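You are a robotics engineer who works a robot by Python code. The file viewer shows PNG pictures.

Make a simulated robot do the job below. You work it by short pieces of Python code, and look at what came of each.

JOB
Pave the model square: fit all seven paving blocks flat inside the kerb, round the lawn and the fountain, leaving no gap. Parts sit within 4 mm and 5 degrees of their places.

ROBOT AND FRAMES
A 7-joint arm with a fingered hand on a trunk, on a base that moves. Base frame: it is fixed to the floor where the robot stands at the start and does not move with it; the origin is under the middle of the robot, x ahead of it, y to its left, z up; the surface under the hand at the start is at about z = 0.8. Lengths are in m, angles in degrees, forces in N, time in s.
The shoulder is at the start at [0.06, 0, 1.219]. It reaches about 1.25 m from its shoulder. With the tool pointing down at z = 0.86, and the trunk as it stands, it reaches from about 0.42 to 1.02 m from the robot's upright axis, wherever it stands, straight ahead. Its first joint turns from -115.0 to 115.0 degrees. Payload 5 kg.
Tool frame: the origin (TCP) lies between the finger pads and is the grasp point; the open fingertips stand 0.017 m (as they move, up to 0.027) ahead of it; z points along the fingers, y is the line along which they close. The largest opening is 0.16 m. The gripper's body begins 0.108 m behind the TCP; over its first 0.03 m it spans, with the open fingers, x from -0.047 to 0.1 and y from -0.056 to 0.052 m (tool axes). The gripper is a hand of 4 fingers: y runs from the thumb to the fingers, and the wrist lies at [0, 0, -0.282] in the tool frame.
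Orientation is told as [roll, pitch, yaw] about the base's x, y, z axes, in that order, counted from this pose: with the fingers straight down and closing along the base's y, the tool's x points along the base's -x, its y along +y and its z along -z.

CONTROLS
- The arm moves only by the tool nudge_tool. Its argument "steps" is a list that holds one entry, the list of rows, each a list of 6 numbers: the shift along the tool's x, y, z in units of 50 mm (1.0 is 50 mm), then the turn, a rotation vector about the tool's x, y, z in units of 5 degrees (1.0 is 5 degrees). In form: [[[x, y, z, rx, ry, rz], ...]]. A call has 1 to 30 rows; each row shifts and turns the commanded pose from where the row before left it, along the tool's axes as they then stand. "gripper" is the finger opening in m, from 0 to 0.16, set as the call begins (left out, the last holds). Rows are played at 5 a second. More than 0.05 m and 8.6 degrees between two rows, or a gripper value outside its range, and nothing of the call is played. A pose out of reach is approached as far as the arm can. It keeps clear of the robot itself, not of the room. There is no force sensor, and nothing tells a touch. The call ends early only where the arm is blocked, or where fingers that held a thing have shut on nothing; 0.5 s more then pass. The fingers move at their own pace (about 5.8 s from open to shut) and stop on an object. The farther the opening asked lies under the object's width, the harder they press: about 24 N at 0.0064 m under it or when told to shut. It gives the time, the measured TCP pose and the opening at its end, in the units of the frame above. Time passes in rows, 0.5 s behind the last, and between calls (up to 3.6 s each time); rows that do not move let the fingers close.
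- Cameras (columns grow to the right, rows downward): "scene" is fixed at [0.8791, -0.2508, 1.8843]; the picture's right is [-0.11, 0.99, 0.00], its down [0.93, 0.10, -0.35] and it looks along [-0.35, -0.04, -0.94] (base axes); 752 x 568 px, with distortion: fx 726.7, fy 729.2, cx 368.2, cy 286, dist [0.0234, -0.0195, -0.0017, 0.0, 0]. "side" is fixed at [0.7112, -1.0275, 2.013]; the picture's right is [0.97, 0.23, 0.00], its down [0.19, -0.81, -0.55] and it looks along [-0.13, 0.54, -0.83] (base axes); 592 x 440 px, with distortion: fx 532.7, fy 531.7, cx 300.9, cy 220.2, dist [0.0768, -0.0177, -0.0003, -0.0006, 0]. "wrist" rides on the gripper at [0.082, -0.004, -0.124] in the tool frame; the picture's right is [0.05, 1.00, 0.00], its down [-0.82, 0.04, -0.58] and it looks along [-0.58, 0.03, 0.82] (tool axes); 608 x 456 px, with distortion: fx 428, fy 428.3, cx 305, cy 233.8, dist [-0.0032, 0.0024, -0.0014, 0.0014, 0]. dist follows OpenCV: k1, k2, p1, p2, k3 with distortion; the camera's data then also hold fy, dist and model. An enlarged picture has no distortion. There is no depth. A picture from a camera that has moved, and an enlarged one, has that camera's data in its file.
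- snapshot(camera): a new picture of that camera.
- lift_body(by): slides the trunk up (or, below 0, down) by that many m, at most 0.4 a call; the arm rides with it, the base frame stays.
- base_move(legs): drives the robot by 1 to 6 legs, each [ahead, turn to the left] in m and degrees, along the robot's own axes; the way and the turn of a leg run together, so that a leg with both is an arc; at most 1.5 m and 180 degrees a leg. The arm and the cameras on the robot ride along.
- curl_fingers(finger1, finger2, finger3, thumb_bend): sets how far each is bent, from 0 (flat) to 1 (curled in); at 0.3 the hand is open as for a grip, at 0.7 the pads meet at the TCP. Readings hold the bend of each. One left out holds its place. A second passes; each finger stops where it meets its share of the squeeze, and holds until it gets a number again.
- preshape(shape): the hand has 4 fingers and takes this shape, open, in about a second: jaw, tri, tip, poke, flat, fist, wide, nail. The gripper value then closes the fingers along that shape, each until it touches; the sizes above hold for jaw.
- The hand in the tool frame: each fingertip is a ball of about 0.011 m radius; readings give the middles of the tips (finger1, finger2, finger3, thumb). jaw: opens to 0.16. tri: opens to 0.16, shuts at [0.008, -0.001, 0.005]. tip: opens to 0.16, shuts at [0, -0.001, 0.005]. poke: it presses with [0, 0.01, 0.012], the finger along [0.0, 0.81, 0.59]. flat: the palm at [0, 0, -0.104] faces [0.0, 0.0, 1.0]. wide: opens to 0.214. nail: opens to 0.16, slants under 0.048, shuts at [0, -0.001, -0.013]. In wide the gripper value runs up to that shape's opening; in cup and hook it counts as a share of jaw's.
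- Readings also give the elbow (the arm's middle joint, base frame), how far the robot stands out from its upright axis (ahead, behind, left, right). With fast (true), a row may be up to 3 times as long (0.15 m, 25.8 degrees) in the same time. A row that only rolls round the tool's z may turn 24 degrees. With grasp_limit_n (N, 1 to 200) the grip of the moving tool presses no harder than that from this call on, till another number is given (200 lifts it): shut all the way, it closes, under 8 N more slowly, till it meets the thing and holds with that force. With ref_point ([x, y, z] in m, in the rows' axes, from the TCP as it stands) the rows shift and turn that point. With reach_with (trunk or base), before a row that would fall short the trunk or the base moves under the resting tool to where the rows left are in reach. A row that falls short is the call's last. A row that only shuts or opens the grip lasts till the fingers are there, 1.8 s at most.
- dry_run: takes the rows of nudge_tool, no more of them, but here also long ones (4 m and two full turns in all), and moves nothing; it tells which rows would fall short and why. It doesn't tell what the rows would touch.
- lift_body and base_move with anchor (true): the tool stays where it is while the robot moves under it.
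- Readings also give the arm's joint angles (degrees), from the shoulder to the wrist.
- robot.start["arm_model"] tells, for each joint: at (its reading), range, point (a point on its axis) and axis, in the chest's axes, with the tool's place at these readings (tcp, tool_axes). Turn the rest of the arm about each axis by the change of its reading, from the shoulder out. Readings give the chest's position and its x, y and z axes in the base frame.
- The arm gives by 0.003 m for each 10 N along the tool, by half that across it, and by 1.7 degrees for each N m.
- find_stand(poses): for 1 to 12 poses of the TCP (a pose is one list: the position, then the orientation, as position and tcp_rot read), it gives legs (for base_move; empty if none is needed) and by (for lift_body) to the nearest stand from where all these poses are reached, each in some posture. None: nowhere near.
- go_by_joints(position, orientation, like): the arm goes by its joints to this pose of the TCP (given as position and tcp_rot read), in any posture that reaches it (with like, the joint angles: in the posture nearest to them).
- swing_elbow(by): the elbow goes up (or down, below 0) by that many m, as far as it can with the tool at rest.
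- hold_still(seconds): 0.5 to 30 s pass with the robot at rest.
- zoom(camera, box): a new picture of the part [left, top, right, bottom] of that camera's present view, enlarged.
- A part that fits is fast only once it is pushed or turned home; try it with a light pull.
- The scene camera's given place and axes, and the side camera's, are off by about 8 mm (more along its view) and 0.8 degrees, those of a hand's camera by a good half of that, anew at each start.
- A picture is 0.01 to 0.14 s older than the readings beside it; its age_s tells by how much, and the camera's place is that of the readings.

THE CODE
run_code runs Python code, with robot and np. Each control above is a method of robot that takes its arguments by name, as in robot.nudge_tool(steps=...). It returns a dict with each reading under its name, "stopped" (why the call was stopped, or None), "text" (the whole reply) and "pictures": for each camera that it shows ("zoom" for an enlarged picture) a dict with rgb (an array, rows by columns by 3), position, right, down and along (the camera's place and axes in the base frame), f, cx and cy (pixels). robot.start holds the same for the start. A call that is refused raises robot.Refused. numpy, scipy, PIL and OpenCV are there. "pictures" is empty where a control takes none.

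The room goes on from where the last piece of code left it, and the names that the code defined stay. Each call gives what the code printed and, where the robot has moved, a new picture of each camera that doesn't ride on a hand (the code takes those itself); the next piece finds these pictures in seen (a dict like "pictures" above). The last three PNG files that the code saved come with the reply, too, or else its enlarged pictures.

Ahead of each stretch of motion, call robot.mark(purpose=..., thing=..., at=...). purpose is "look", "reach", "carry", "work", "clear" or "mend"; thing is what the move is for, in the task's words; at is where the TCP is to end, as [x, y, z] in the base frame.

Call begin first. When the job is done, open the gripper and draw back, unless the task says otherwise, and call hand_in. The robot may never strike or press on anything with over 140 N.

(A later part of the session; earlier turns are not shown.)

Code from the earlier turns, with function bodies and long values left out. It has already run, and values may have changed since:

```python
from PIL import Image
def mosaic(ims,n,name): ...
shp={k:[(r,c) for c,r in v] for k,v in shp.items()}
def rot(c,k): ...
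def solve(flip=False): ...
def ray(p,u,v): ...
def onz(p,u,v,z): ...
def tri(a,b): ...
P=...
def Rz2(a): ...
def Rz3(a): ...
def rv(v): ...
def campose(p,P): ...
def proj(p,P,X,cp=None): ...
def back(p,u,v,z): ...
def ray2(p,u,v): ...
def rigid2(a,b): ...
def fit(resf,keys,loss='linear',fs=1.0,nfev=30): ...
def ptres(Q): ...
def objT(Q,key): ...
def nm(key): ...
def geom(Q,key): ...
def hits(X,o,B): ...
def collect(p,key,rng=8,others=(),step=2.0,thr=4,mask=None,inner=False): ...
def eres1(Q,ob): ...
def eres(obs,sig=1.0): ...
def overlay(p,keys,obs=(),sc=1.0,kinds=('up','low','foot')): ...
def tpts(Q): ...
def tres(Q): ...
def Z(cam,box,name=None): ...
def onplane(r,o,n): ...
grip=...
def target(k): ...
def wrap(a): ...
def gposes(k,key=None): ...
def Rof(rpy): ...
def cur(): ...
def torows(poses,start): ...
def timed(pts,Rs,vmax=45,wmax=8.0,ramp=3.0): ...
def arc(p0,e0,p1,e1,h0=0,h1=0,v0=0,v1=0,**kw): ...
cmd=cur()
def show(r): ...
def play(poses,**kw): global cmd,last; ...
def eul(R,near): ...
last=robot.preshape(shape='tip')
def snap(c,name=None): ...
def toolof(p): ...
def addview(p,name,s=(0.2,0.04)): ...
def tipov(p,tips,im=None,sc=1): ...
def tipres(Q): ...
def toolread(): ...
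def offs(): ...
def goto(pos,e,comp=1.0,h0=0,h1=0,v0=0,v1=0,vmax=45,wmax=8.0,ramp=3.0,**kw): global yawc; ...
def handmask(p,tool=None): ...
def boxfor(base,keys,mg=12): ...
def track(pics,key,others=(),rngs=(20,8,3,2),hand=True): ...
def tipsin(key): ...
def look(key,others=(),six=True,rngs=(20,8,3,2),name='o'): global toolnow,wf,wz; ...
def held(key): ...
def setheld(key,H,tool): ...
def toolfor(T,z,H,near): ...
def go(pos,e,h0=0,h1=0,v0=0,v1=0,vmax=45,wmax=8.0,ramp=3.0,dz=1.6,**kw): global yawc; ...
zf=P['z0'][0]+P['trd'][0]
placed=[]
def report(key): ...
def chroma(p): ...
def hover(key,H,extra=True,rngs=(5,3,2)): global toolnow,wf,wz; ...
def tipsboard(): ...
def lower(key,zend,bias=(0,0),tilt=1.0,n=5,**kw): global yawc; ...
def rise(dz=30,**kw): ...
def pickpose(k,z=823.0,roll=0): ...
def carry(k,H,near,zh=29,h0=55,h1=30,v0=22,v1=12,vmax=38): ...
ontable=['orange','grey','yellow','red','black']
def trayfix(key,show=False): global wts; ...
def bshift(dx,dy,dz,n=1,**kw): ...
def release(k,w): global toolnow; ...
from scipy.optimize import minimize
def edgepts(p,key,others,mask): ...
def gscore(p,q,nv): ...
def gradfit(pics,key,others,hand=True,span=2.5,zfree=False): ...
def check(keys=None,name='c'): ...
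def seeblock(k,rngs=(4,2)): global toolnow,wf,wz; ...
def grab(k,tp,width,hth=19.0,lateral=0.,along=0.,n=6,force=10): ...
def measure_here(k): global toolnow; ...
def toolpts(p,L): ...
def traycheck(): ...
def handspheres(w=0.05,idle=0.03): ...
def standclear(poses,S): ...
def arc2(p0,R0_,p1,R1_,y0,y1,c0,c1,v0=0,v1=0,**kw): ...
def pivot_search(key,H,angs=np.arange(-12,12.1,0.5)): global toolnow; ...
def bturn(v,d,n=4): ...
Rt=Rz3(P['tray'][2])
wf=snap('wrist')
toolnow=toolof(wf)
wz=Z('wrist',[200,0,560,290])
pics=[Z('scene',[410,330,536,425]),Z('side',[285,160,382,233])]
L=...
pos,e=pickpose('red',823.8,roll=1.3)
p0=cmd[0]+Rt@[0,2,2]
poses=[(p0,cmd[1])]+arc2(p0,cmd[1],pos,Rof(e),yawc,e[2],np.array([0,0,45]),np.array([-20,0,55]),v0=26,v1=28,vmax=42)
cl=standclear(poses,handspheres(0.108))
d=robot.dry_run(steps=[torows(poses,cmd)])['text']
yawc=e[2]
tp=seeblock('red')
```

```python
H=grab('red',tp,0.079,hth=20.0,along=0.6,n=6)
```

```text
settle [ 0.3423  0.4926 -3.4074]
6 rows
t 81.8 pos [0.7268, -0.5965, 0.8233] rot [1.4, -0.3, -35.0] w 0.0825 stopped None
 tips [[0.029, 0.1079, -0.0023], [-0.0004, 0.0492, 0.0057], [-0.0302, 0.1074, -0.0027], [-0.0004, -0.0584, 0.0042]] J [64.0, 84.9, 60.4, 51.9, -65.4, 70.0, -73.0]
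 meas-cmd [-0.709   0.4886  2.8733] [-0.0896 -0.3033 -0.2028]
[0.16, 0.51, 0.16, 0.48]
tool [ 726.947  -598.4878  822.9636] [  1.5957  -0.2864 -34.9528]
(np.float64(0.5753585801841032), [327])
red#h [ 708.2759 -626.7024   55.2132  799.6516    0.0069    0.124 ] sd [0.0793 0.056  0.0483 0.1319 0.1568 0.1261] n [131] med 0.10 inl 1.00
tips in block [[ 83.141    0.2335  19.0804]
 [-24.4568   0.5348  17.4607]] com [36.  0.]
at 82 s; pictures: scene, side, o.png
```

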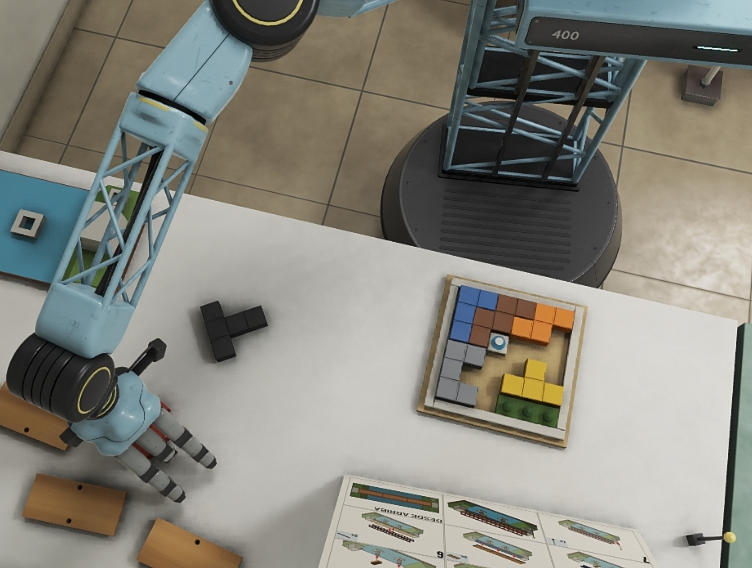

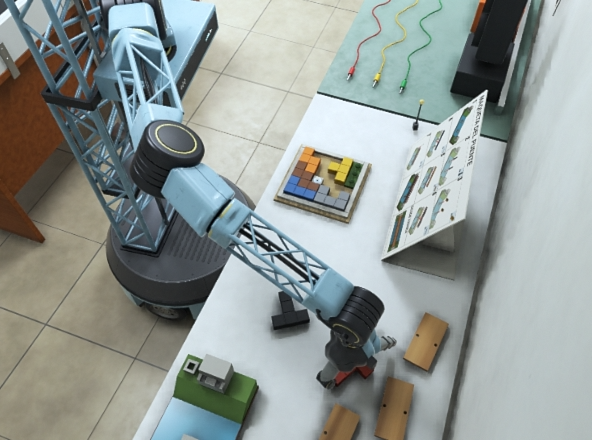

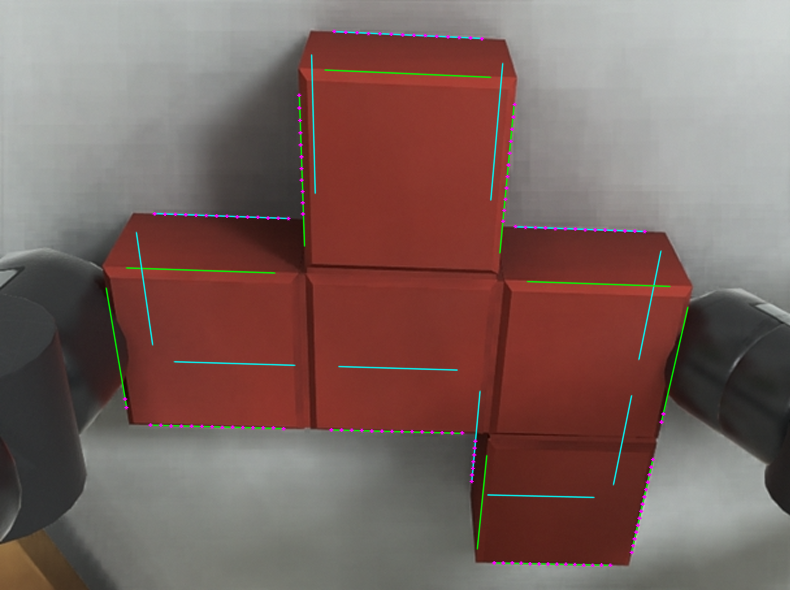

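```python
def rolled(H,a=1.35):
    c=np.array(last['fingertips'][1])*1000-[0,9,0];D=rv([a,0,0]);return D@H[0],c+D@(H[1]-c)+[0,-0.2,0]
def carry2(k,H,near,bias,zh=27.5,off=(0.8,-0.3,0),c0=(-50,0,55),c1=(0,0,40),**kw):
    global yawc
    pos,e=toolfor(target(k),zf+zh,H,near);pos=pos+Rt@[bias[0],bias[1],0]+off;print(pos,e)
    poses=arc2(cmd[0],cmd[1],pos+[0,0,5],Rof(e),yawc,e[2],np.array(c0),np.array(c1),v0=28,v1=10,vmax=42,**kw)
    poses+=[(pos+[0,0,z],Rof(e)) for z in (2.2,0.6,0)]
    cl=standclear(poses,handspheres(0.09,0.27));print(len(poses),cl)
    d=robot.dry_run(steps=[torows(poses,cmd)])['text'];assert d.startswith('every') and cl.min()>=20,d
    robot.mark(purpose='carry',thing=k+' paving block',at=[pos[0]/1000,pos[1]/1000,(pos[2]-zh+15)/1000])
    play(poses);yawc=e[2];print(last['bend'])
Hr=rolled(H)
carry2('red',Hr,82,(-0.1,-0.6));ontable.remove('red')
H2=hover('red#h',pivot_search('red#h',Hr),rngs=(2.5,2))
```

```text
[598.8593 -96.0264 859.9575] [ 3.0111 -0.392  82.3574]
23 [193. 194. 181. 160. 134. 110.  98. 101. 116. 136. 133. 116. 106. 104. 105. 106. 108. 108. 103. 100.  98.  98.  97.]
23 rows
t 86.7 pos [0.5978, -0.0971, 0.8601] rot [2.9, -0.3, 82.1] w 0.0827 stopped None
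 tips [[0.0297, 0.0989, 0.0027], [-0.0004, 0.0492, 0.0057], [-0.0308, 0.0988, 0.0033], [-0.0004, -0.0584, 0.0042]] J [61.7, 74.7, 69.1, 118.4, -82.7, 65.9, -120.6]
 meas-cmd [-1.0593 -1.0736  0.1425] [-0.1062 -0.0976 -0.2581]
[0.23, 0.51, 0.23, 0.48]
pivot [ 3.     -2.0956  0.0571 -0.204   0.1746  0.2436] score 0.47
tool read [598.7396 -96.8547 860.0323] [ 3.1082 -0.3077 82.2629] cmd [598.8593 -96.0264 859.9575] [ 3.0111 -0.392  82.3574]
red#h [ 631.8605 -100.6757  172.4124  835.9555   -0.3254    1.3773] sd [0.0538 0.0999 0.0495 0.1431 0.2301 0.1531] n [131] med 0.15 inl 1.00
in-hand change [-0.4956 -0.3278  0.2951] [ 0.8731 -2.5778 -0.0271] tips [ 83.2346   0.2176  19.1382 -24.3596   0.4476  17.2821]
view corr [ 1.1887 -0.6232 -0.1954 -0.1781  0.0266  0.0183] 343 med 0.43 inl 0.87
tool seen [597.4668 -96.969  860.1416] [ 3.1496 -0.4837 82.2546]
  > red#h centre off (board axes) [-1.098  -2.0418 26.8504] rot [-0.3269  1.3636 -0.1172]
  tips on board (x,y,underside above floor) [[-58.4, -47.0, 42.1], [-8.8, -17.1, 36.6], [-58.0, 13.5, 42.0], [98.7, -17.5, 30.1]]
red#x [ 630.707  -101.4335  172.3596  837.419    -0.0638    1.3201] sd [0.1718 0.1652 0.2678 0.3042 0.265  0.2695] n [13, 84] med 0.10 inl 0.96
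  > red#x centre off (board axes) [-0.8799 -2.705  28.1866] rot [-0.2369  1.3002 -0.1642]
at 87 s; pictures: scene, side, o.png
```

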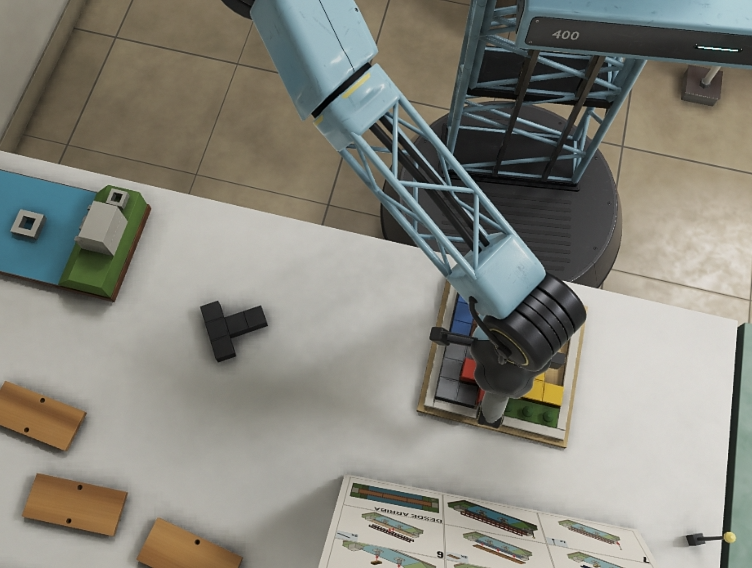

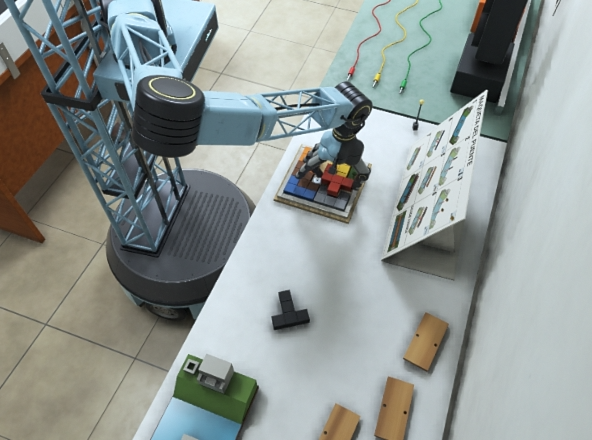

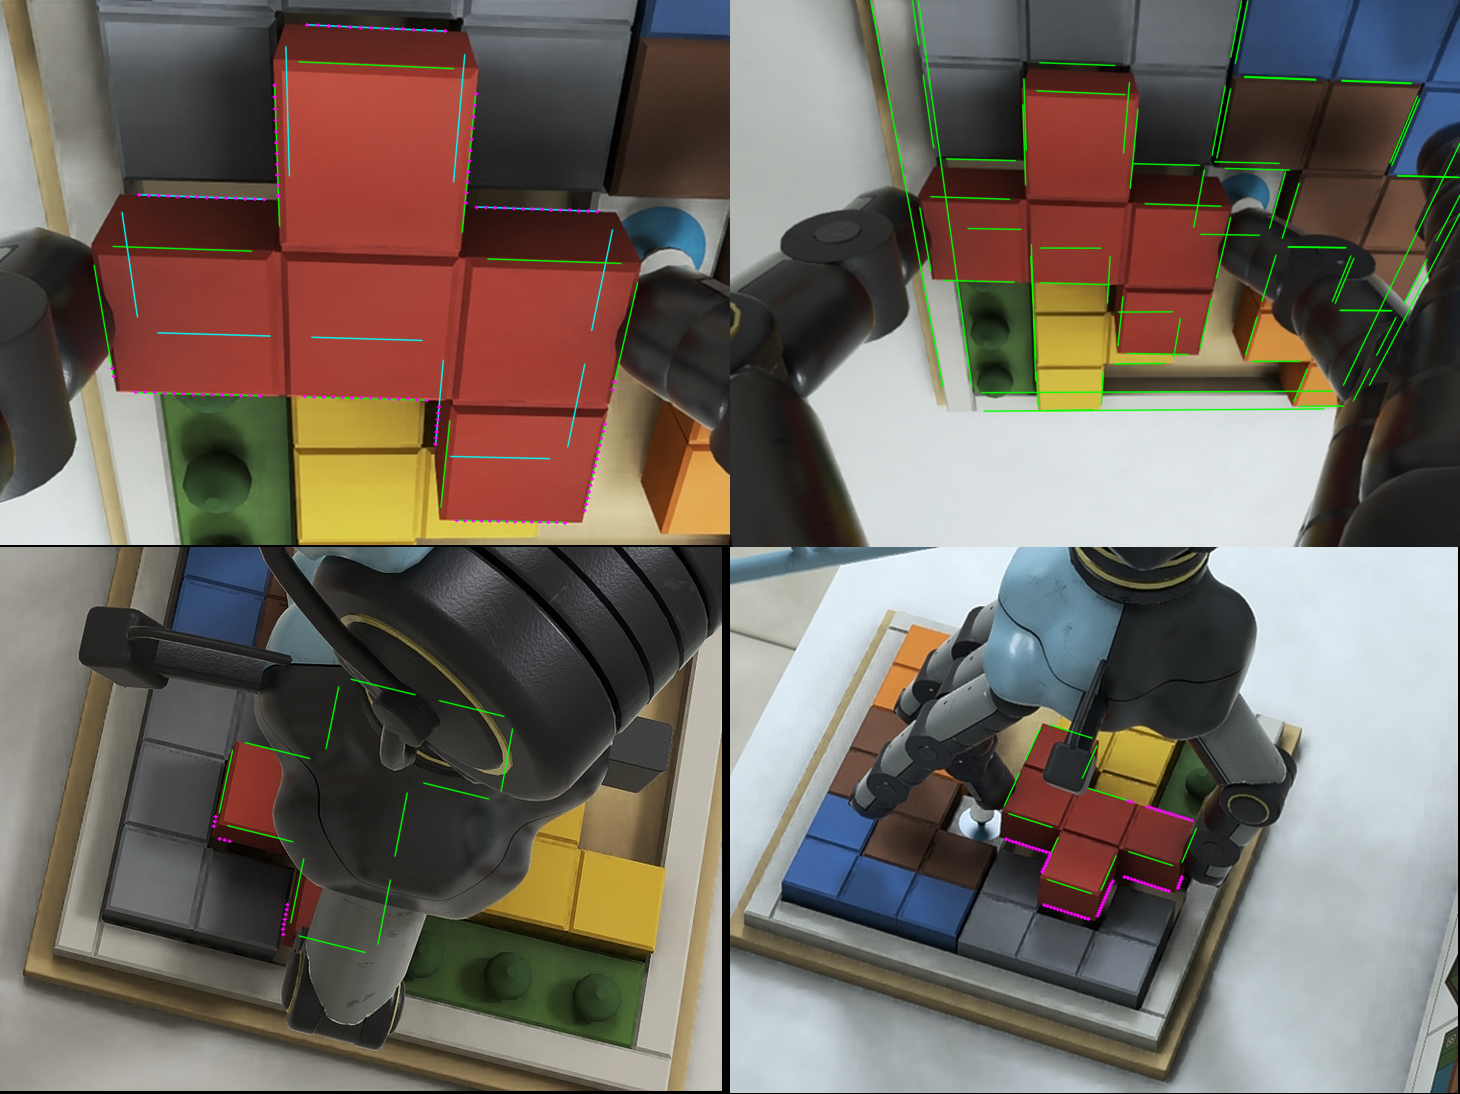

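```python
lower('red#h',23.0,bias=(-0.15,-0.4),tilt=1.0,n=3)
H3=hover('red#h',H2,rngs=(2.5,2))
```

```text
shift [ 0.5894  1.4496 -3.7967] turn [ 0.1467 -1.3945  0.1172]
3 rows
t 87.8 pos [0.5987, -0.0952, 0.8564] rot [1.7, -0.6, 82.2] w 0.0827 stopped None
 tips [[0.0297, 0.0989, 0.0027], [-0.0004, 0.0492, 0.0057], [-0.0308, 0.0988, 0.0033], [-0.0004, -0.0584, 0.0042]] J [61.9, 75.2, 69.1, 119.2, -84.5, 65.1, -119.3]
 meas-cmd [-0.7487 -0.6232  0.2392] [-0.1133  0.0676 -0.2873]
tool read [599.0539 -93.1372 856.3646] [ 1.8041 -0.6796 82.2677] cmd [599.4487 -94.5768 856.1608] [ 1.6481 -0.7213 82.4879]
red#h [632.7298 -96.9031 172.4108 833.0985  -0.1506   0.0134] sd [0.0533 0.1004 0.05   0.1438 0.2291 0.1539] n [131] med 0.17 inl 1.00
in-hand change [ 0.0203 -0.0019 -0.0414] [ 0.024   0.0154 -0.0062] tips [ 83.2298   0.1927  19.1321 -24.3636   0.434   17.2308]
view corr [ 0.6473 -1.2583  0.2452 -0.0653  0.1143  0.0941] 356 med 0.47 inl 0.85
tool seen [598.0071 -93.7792 855.54  ] [ 1.9551 -0.7369 82.2558]
  > red#h centre off (board axes) [-0.4886  1.2675 22.2263] rot [-0.0932  0.1443 -0.1229]
  tips on board (x,y,underside above floor) [[-58.3, -43.7, 35.3], [-8.6, -13.8, 31.0], [-57.9, 16.8, 35.5], [99.0, -14.3, 26.7]]
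red#x [631.674  -97.4836 172.3969 832.5667   0.0086   0.0379] sd [0.1645 0.1108 0.2331 0.2342 0.2655 0.2612] n [18, 80] med 0.10 inl 1.00
  > red#x centre off (board axes) [-0.4443  1.3121 22.5411] rot [ 0.0036  0.0387 -0.1269]
at 88 s; pictures: scene, side, o.png
```

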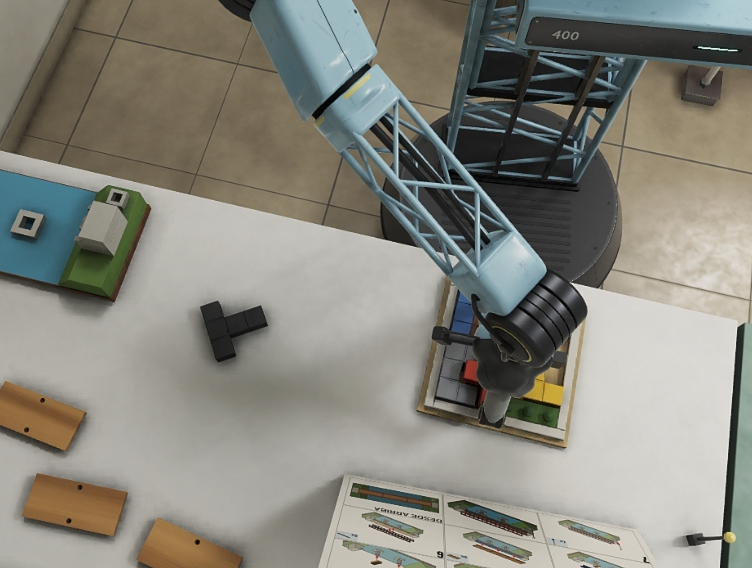

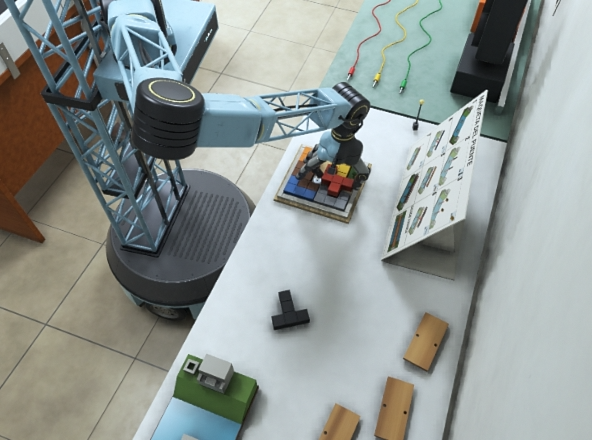

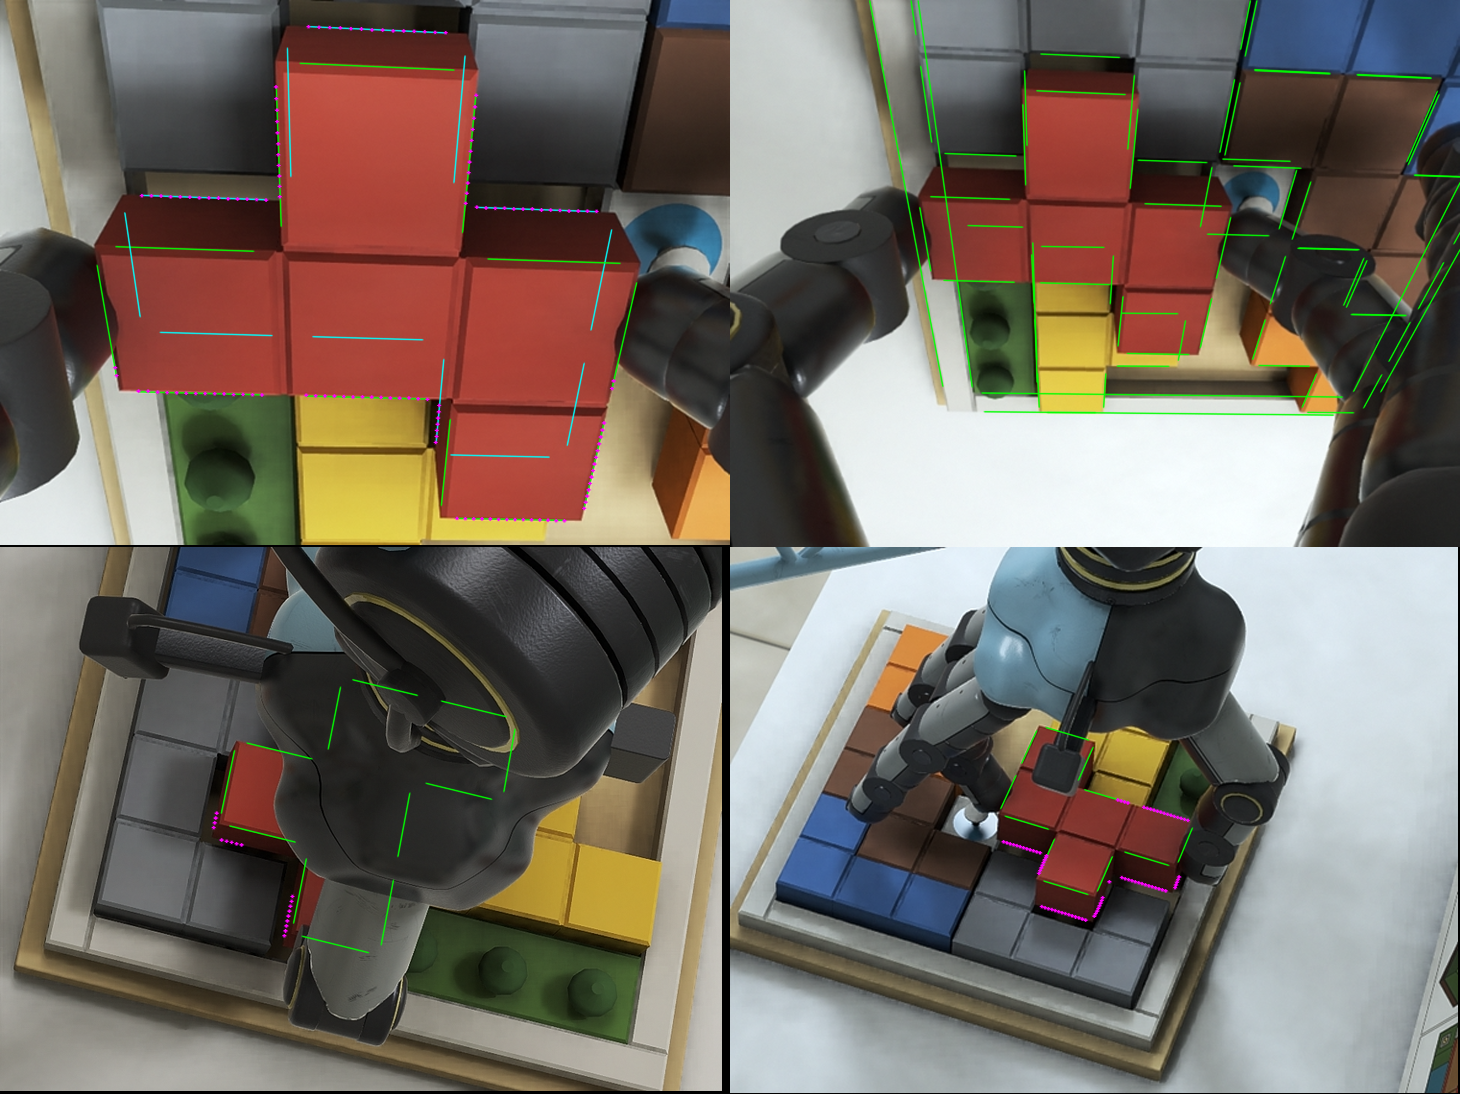

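```python
L=[(cmd[0]+Rt@[dx,dy,dz],cmd[1]) for dx,dy,dz in [(0.15,-1.0,0),(0.2,-1.2,-0.6),(0.2,-1.2,-2.2),(0.2,-1.2,-4.2),(0.2,-1.2,-5.9),(0.2,-1.2,-6.8)]]
play(L)
H4=hover('red#h',pivot_search('red#h',H3),rngs=(2.5,2))
```

```text
6 rows
t 89.3 pos [0.5997, -0.0952, 0.8496] rot [1.7, -0.7, 82.2] w 0.0827 stopped None
 tips [[0.0297, 0.0989, 0.0027], [-0.0004, 0.0492, 0.0057], [-0.0308, 0.0988, 0.0033], [-0.0004, -0.0584, 0.0042]] J [61.7, 75.5, 68.5, 118.9, -84.9, 64.7, -119.4]
 meas-cmd [0.2092 0.5926 0.2392] [-0.0142  0.0543 -0.2872]
pivot [-1.2755  0.7563 -0.0588  0.1161  0.0805  0.2148] score 0.51
tool read [601.2918 -95.29   848.4562] [ 1.8999 -0.5966 82.2208] cmd [599.4908 -95.7926 849.3608] [ 1.6481 -0.7213 82.4879]
red#h [634.8713 -99.1321 172.376  825.0851  -0.3314   0.2543] sd [0.0695 0.118  0.0617 0.1506 0.2631 0.2097] n [97] med 0.15 inl 1.00
in-hand change [0.3317 0.1893 0.2386] [-0.8746  1.4045  0.0708] tips [ 83.2225   0.192   19.007  -24.3745   0.4501  17.3279]
view corr [ 0.275  -0.0456 -0.0075 -0.1401  0.5002 -0.2866] 306 med 0.63 inl 0.69
tool seen [599.7752 -94.8736 848.6721] [ 2.1421 -0.7401 82.7402]
  > red#h centre off (board axes) [ 1.2784  0.3601 15.3933] rot [-0.2196  0.4491  0.3754]
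  tips on board (x,y,underside above floor) [[-56.2, -45.4, 28.7], [-6.7, -15.1, 24.3], [-56.3, 15.1, 28.9], [100.9, -14.6, 19.6]]
red#x [632.0194 -97.0668 172.5281 823.6607  -0.182    0.4121] sd [0.2859 0.1625 0.5423 0.3576 0.2991 0.293 ] n [8, 29] med 0.17 inl 0.95
  > red#x centre off (board axes) [-0.1554  1.6882 13.8529] rot [-0.234   0.3849  0.0043]
at 89 s; pictures: scene, side, o.png
```

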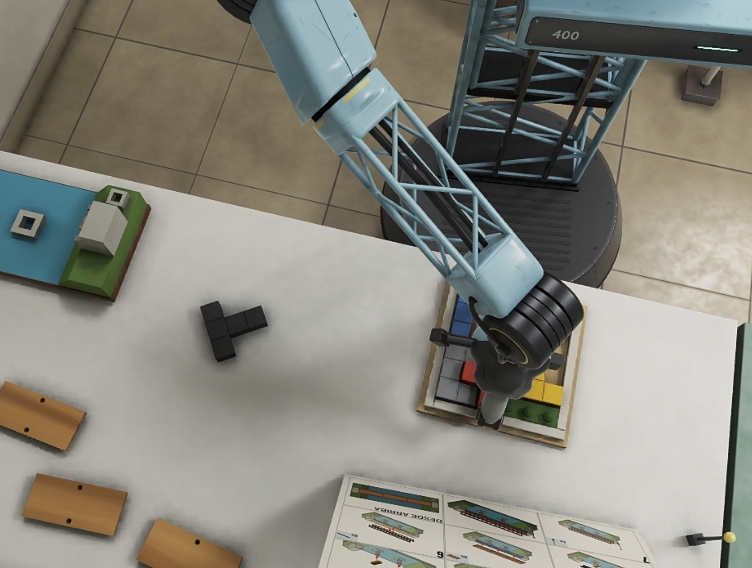

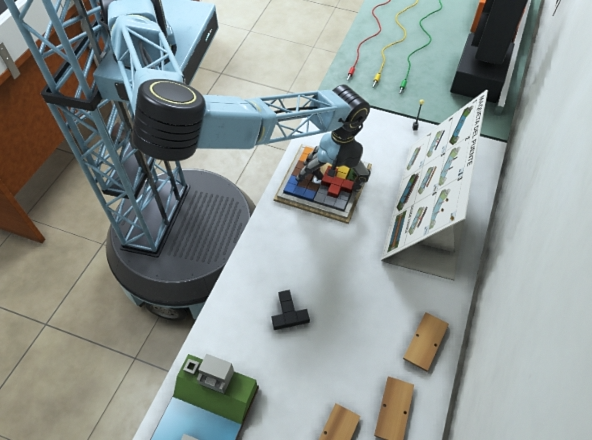

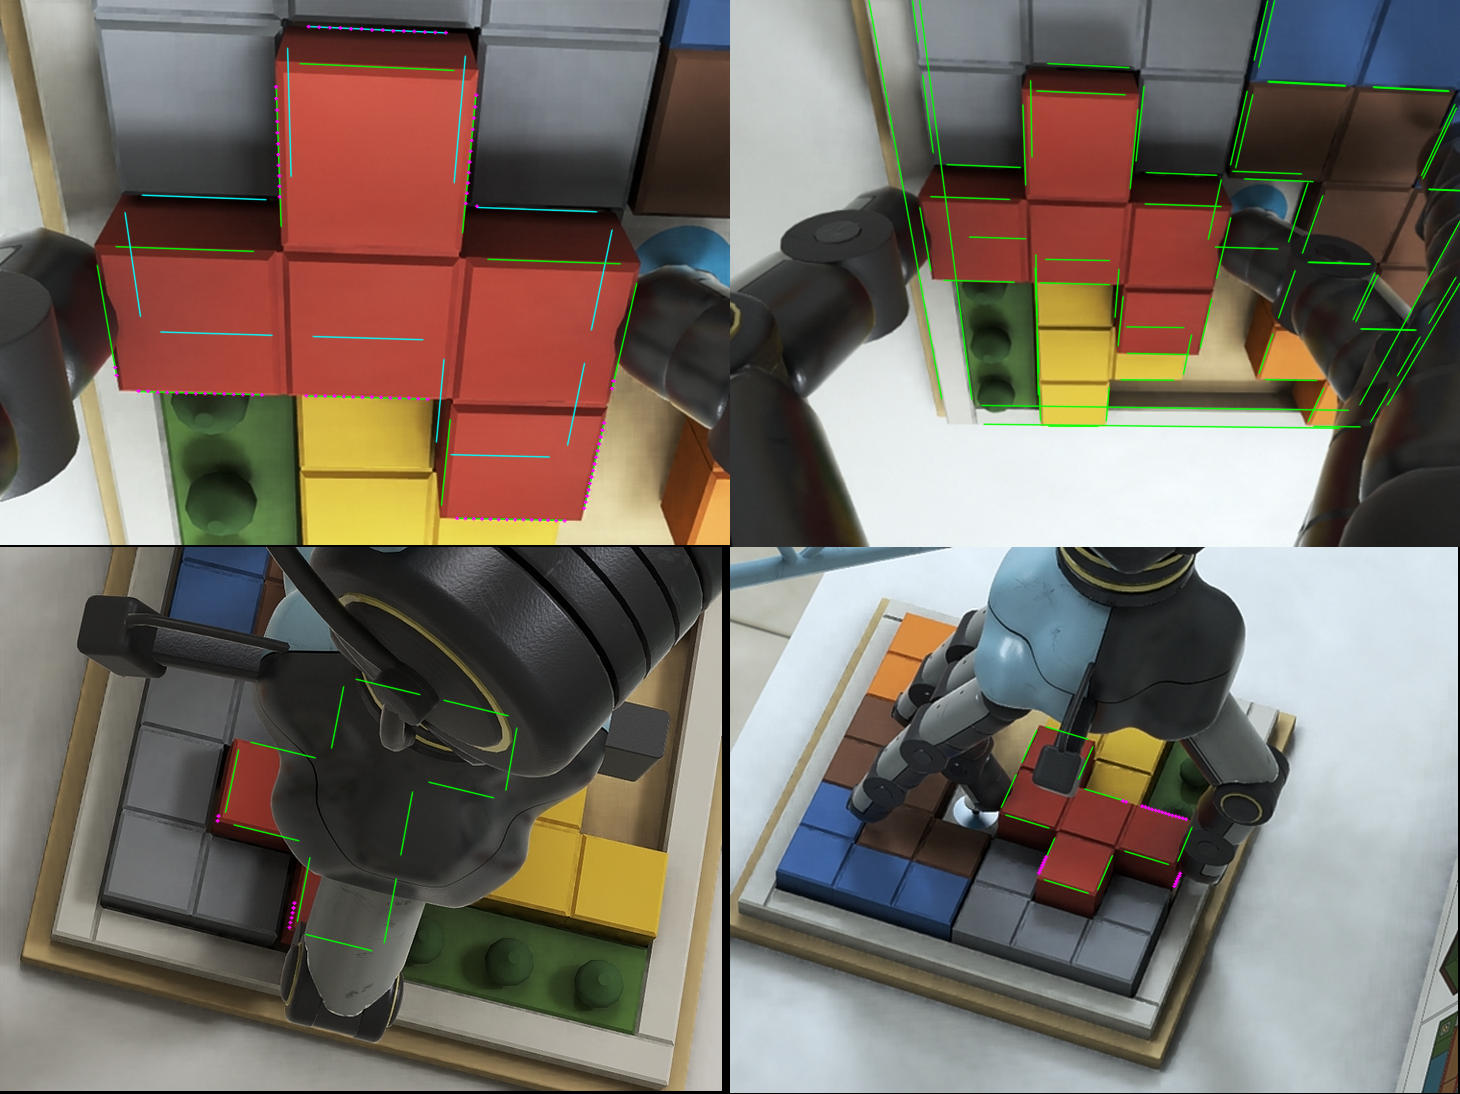

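```python
def relmeasure(key,H,refs):
    global toolnow
    wf=snap('wrist');toolnow=toolof(wf);setheld(key,H,toolnow);wz=Z('wrist',[110,0,500,380])
    Rk,tk=objT(P,key);T=target(nm(key));c=np.r_[np.mean(shp[nm(key)],0)*P['blk'][0],0]
    d0=Rt.T@(Rk@c+tk-(Rz3(T[2])@c+np.r_[T[:2],zf]))
    m=handmask(wz);D=[]
    for k in refs:
        X,nv=edgepts(wz,k,placed+[key,'tray'],m);R,t=objT(P,k);D.append((X@R.T+t,nv))
    X=np.concatenate([d[0] for d in D]);nv=np.concatenate([d[1] for d in D]);cp=campose(wz,P);c0=Rk@c+tk
    f=lambda x:-gscore(wz,proj(wz,P,(X-c0)@Rz3(x[3]).T+c0-Rt@np.array(x[:3]),cp),nv)
    g=np.arange(-2.8,2.81,0.35);x0=np.array(min(([a,b,z,0] for a in g for b in g for z in g[2:-2:2]),key=f))
    s=minimize(f,x0,method='Nelder-Mead',options=dict(initial_simplex=np.r_[[x0],x0+np.eye(4)*0.25],xatol=.01,fatol=.01))
    print('relative to neighbours:',key,d0+s.x[:3],'yaw',wrap(P[key][2]-T[2]-s.x[3]),'score %.2f'%(-s.fun/len(X)),len(X),'corr',s.x)
    return d0+s.x[:3]
relmeasure('red#h',H4,['grey@t','yellow@t','brown@t'])
```

```text
relative to neighbours: red#h [ 0.3276 -0.6775 16.6927] yaw -0.27565104116220596 score 0.59 503 corr [-2.613  -0.7847  1.5267  0.1278]
at 89 s; pictures: 410_zoom.png
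```

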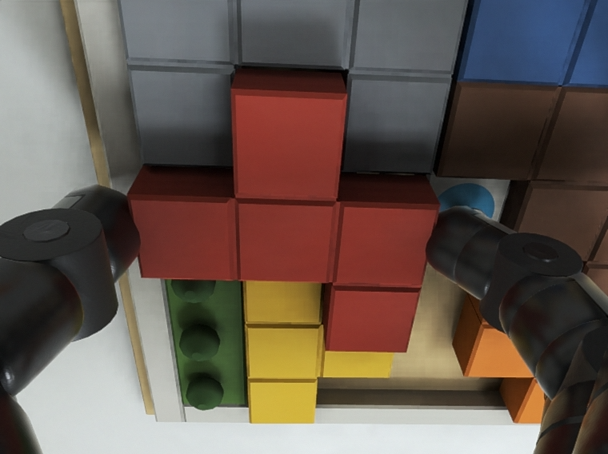

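```python
release('red',0.106)
```

```text
1 rows
t 91.0 pos [0.5997, -0.0953, 0.8494] rot [1.7, -0.6, 82.1] w 0.1078 stopped None
 tips [[0.0303, 0.1183, -0.0103], [-0.0002, 0.0643, 0.0064], [-0.0303, 0.1236, -0.0133], [-0.0009, -0.0663, 0.0038]] J [61.7, 75.5, 68.4, 118.8, -84.9, 64.7, -119.5]
 meas-cmd [0.2092 0.4926 0.0392] [-0.1133  0.0677 -0.3873]
[0.05, 0.43, 0.02, 0.43]
at 91 s; pictures: scene, side, o.png
```

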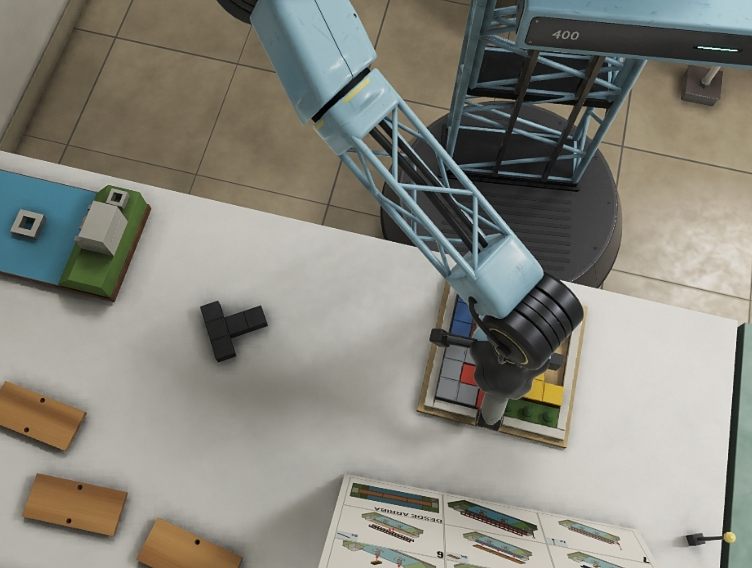

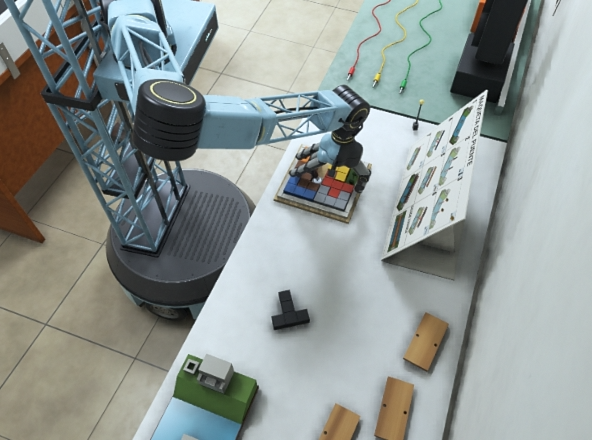

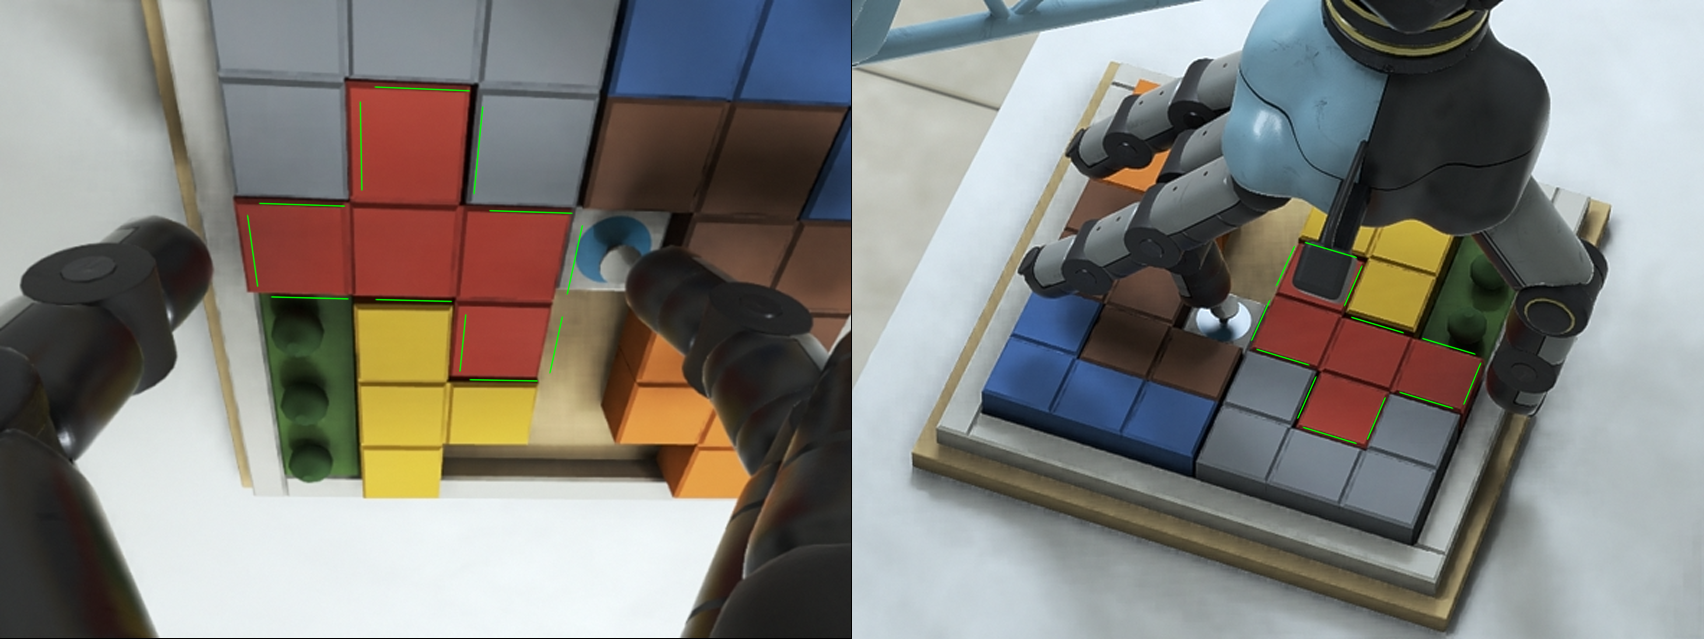

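```python
pos,e=pickpose('black',823.0,roll=1.3)
robot.mark(purpose='reach',thing='black paving block',at=list(pos/1000))
go(pos,e,v0=18,h0=30,h1=55,v1=28,vmax=42,dz=0.0);placed.append('red@t')
tp=seeblock('black');print(P['black']);check()
```

```text
15 rows
t 94.5 pos [0.5536, -0.486, 0.8247] rot [1.0, 0.0, 26.6] w 0.1063 stopped None
 tips [[0.0303, 0.1183, -0.0103], [-0.0002, 0.0643, 0.0064], [-0.0297, 0.1243, -0.015], [-0.0009, -0.0663, 0.0038]] J [85.1, 77.3, 63.4, 96.0, -77.8, 63.2, -111.9]
 meas-cmd [-2.2717  0.5248  1.666 ] [-0.2683 -0.1342  0.0447]
tool [ 555.7889 -486.6071  824.8428] [ 1.1092  0.0339 26.7229]
(np.float64(0.5611908172750918), [365])
black#h [ 545.1018 -528.2459   26.6376  800.3924   -0.0233    0.0667] sd [0.073  0.0293 0.0621 0.1848 0.1931 0.1138] n [162] med 0.12 inl 1.00
tips in block [[ 28.2989  96.8429  19.3156]
 [ 29.1932 -33.7818  19.4082]] com [30. 18.]
[ 543.1058 -528.1521   26.5553]
score 0.69 [324, 324]  > brown@t centre off (board axes) [-0.8368 -0.1713  0.    ] rot [ 0.      0.     -0.1504]
score 0.70 [261, 261]  > blue@t centre off (board axes) [-0.8623  0.8334  0.    ] rot [ 0.      0.     -0.2455]
score 0.68 [288, 281]  > orange@t centre off (board axes) [-0.3471 -1.0896  0.    ] rot [ 0.     0.    -0.043]
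score 0.68 [261, 261]  > yellow@t centre off (board axes) [0.0548 0.5009 0.    ] rot [0.    0.    0.766]
score 0.73 [324, 324]  > grey@t centre off (board axes) [ 0.097  -0.9404  0.    ] rot [ 0.      0.     -0.2345]
score 0.69 [324, 324]  > red@t centre off (board axes) [ 1.0387 -1.3097  0.    ] rot [ 0.     0.    -0.156]
at 94 s; pictures: scene, side, o.png, c.png
```

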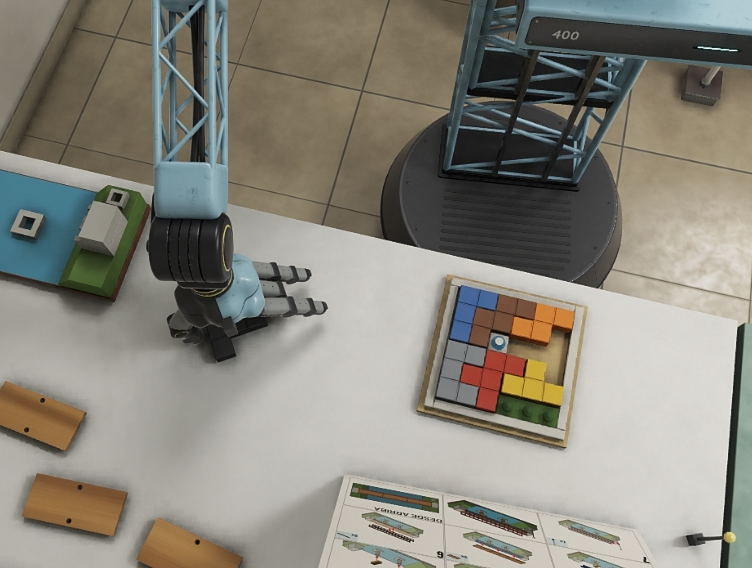

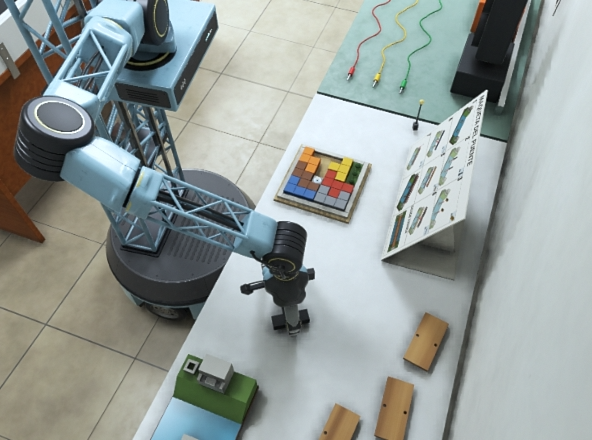

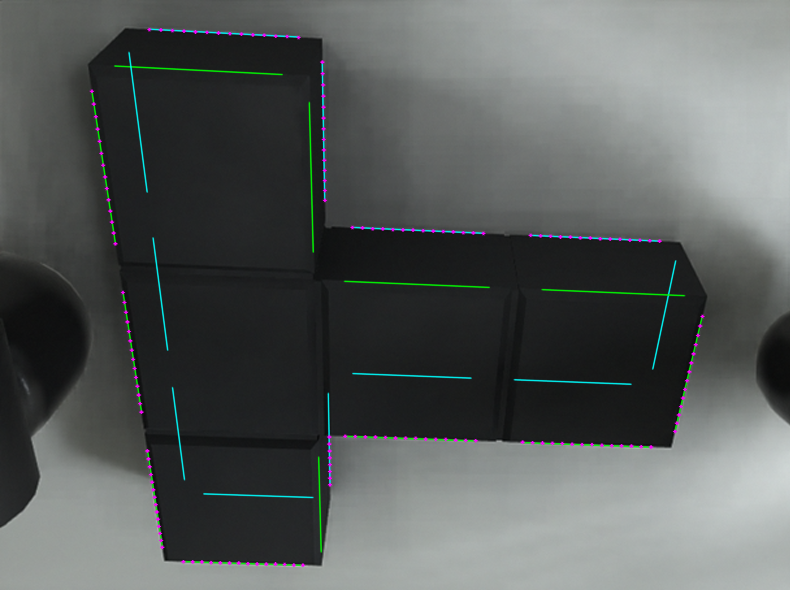

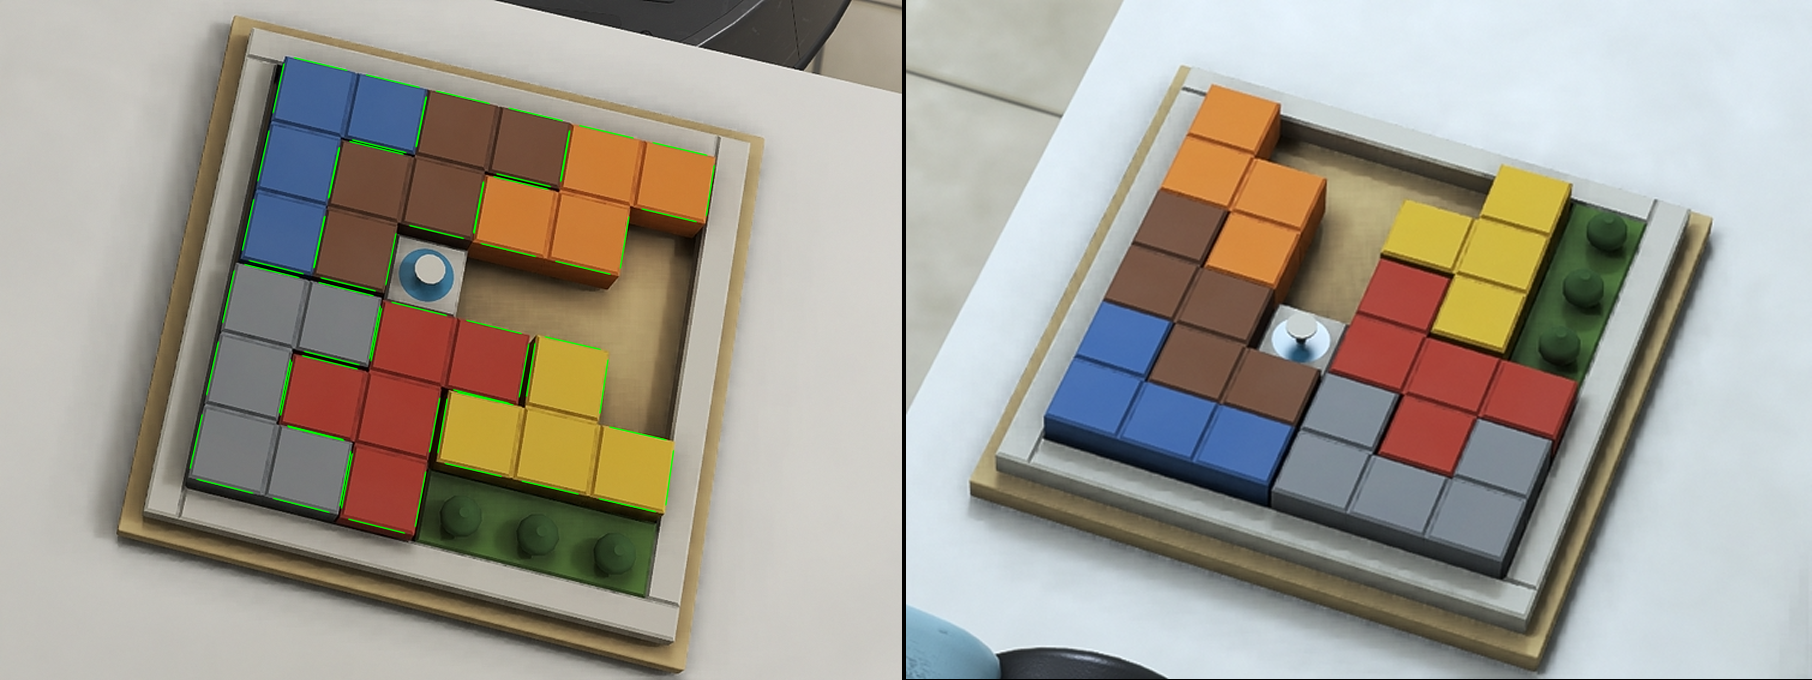

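```python
H=grab('black',tp,0.079,hth=19.6)
```

```text
settle [0.     0.     0.1918]
1 rows
t 96.0 pos [0.5539, -0.4858, 0.8249] rot [0.9, 0.0, 26.7] w 0.0836 stopped None
 tips [[0.03, 0.1088, -0.0028], [0.0002, 0.0479, 0.006], [-0.0305, 0.1111, -0.0042], [-0.0002, -0.0586, 0.0044]] J [85.1, 77.3, 63.4, 96.1, -77.9, 63.1, -111.8]
 meas-cmd [-1.9717  0.7248  1.866 ] [-0.3576 -0.1793  0.1447]
[0.15, 0.51, 0.13, 0.47]
tool [ 556.0171 -486.3999  825.0271] [ 1.0386  0.0395 26.7634]
(np.float64(0.5472836610792849), [333])
black#h [ 545.8396 -529.7921   26.5532  800.8038    0.0112    0.061 ] sd [0.0911 0.0311 0.0643 0.2197 0.2033 0.1187] n [139] med 0.12 inl 1.00
tips in block [[ 28.1054  82.2777  19.0634]
 [ 28.8961 -24.2318  18.8024]] com [30. 18.]
at 96 s; pictures: scene, side, o.png
```

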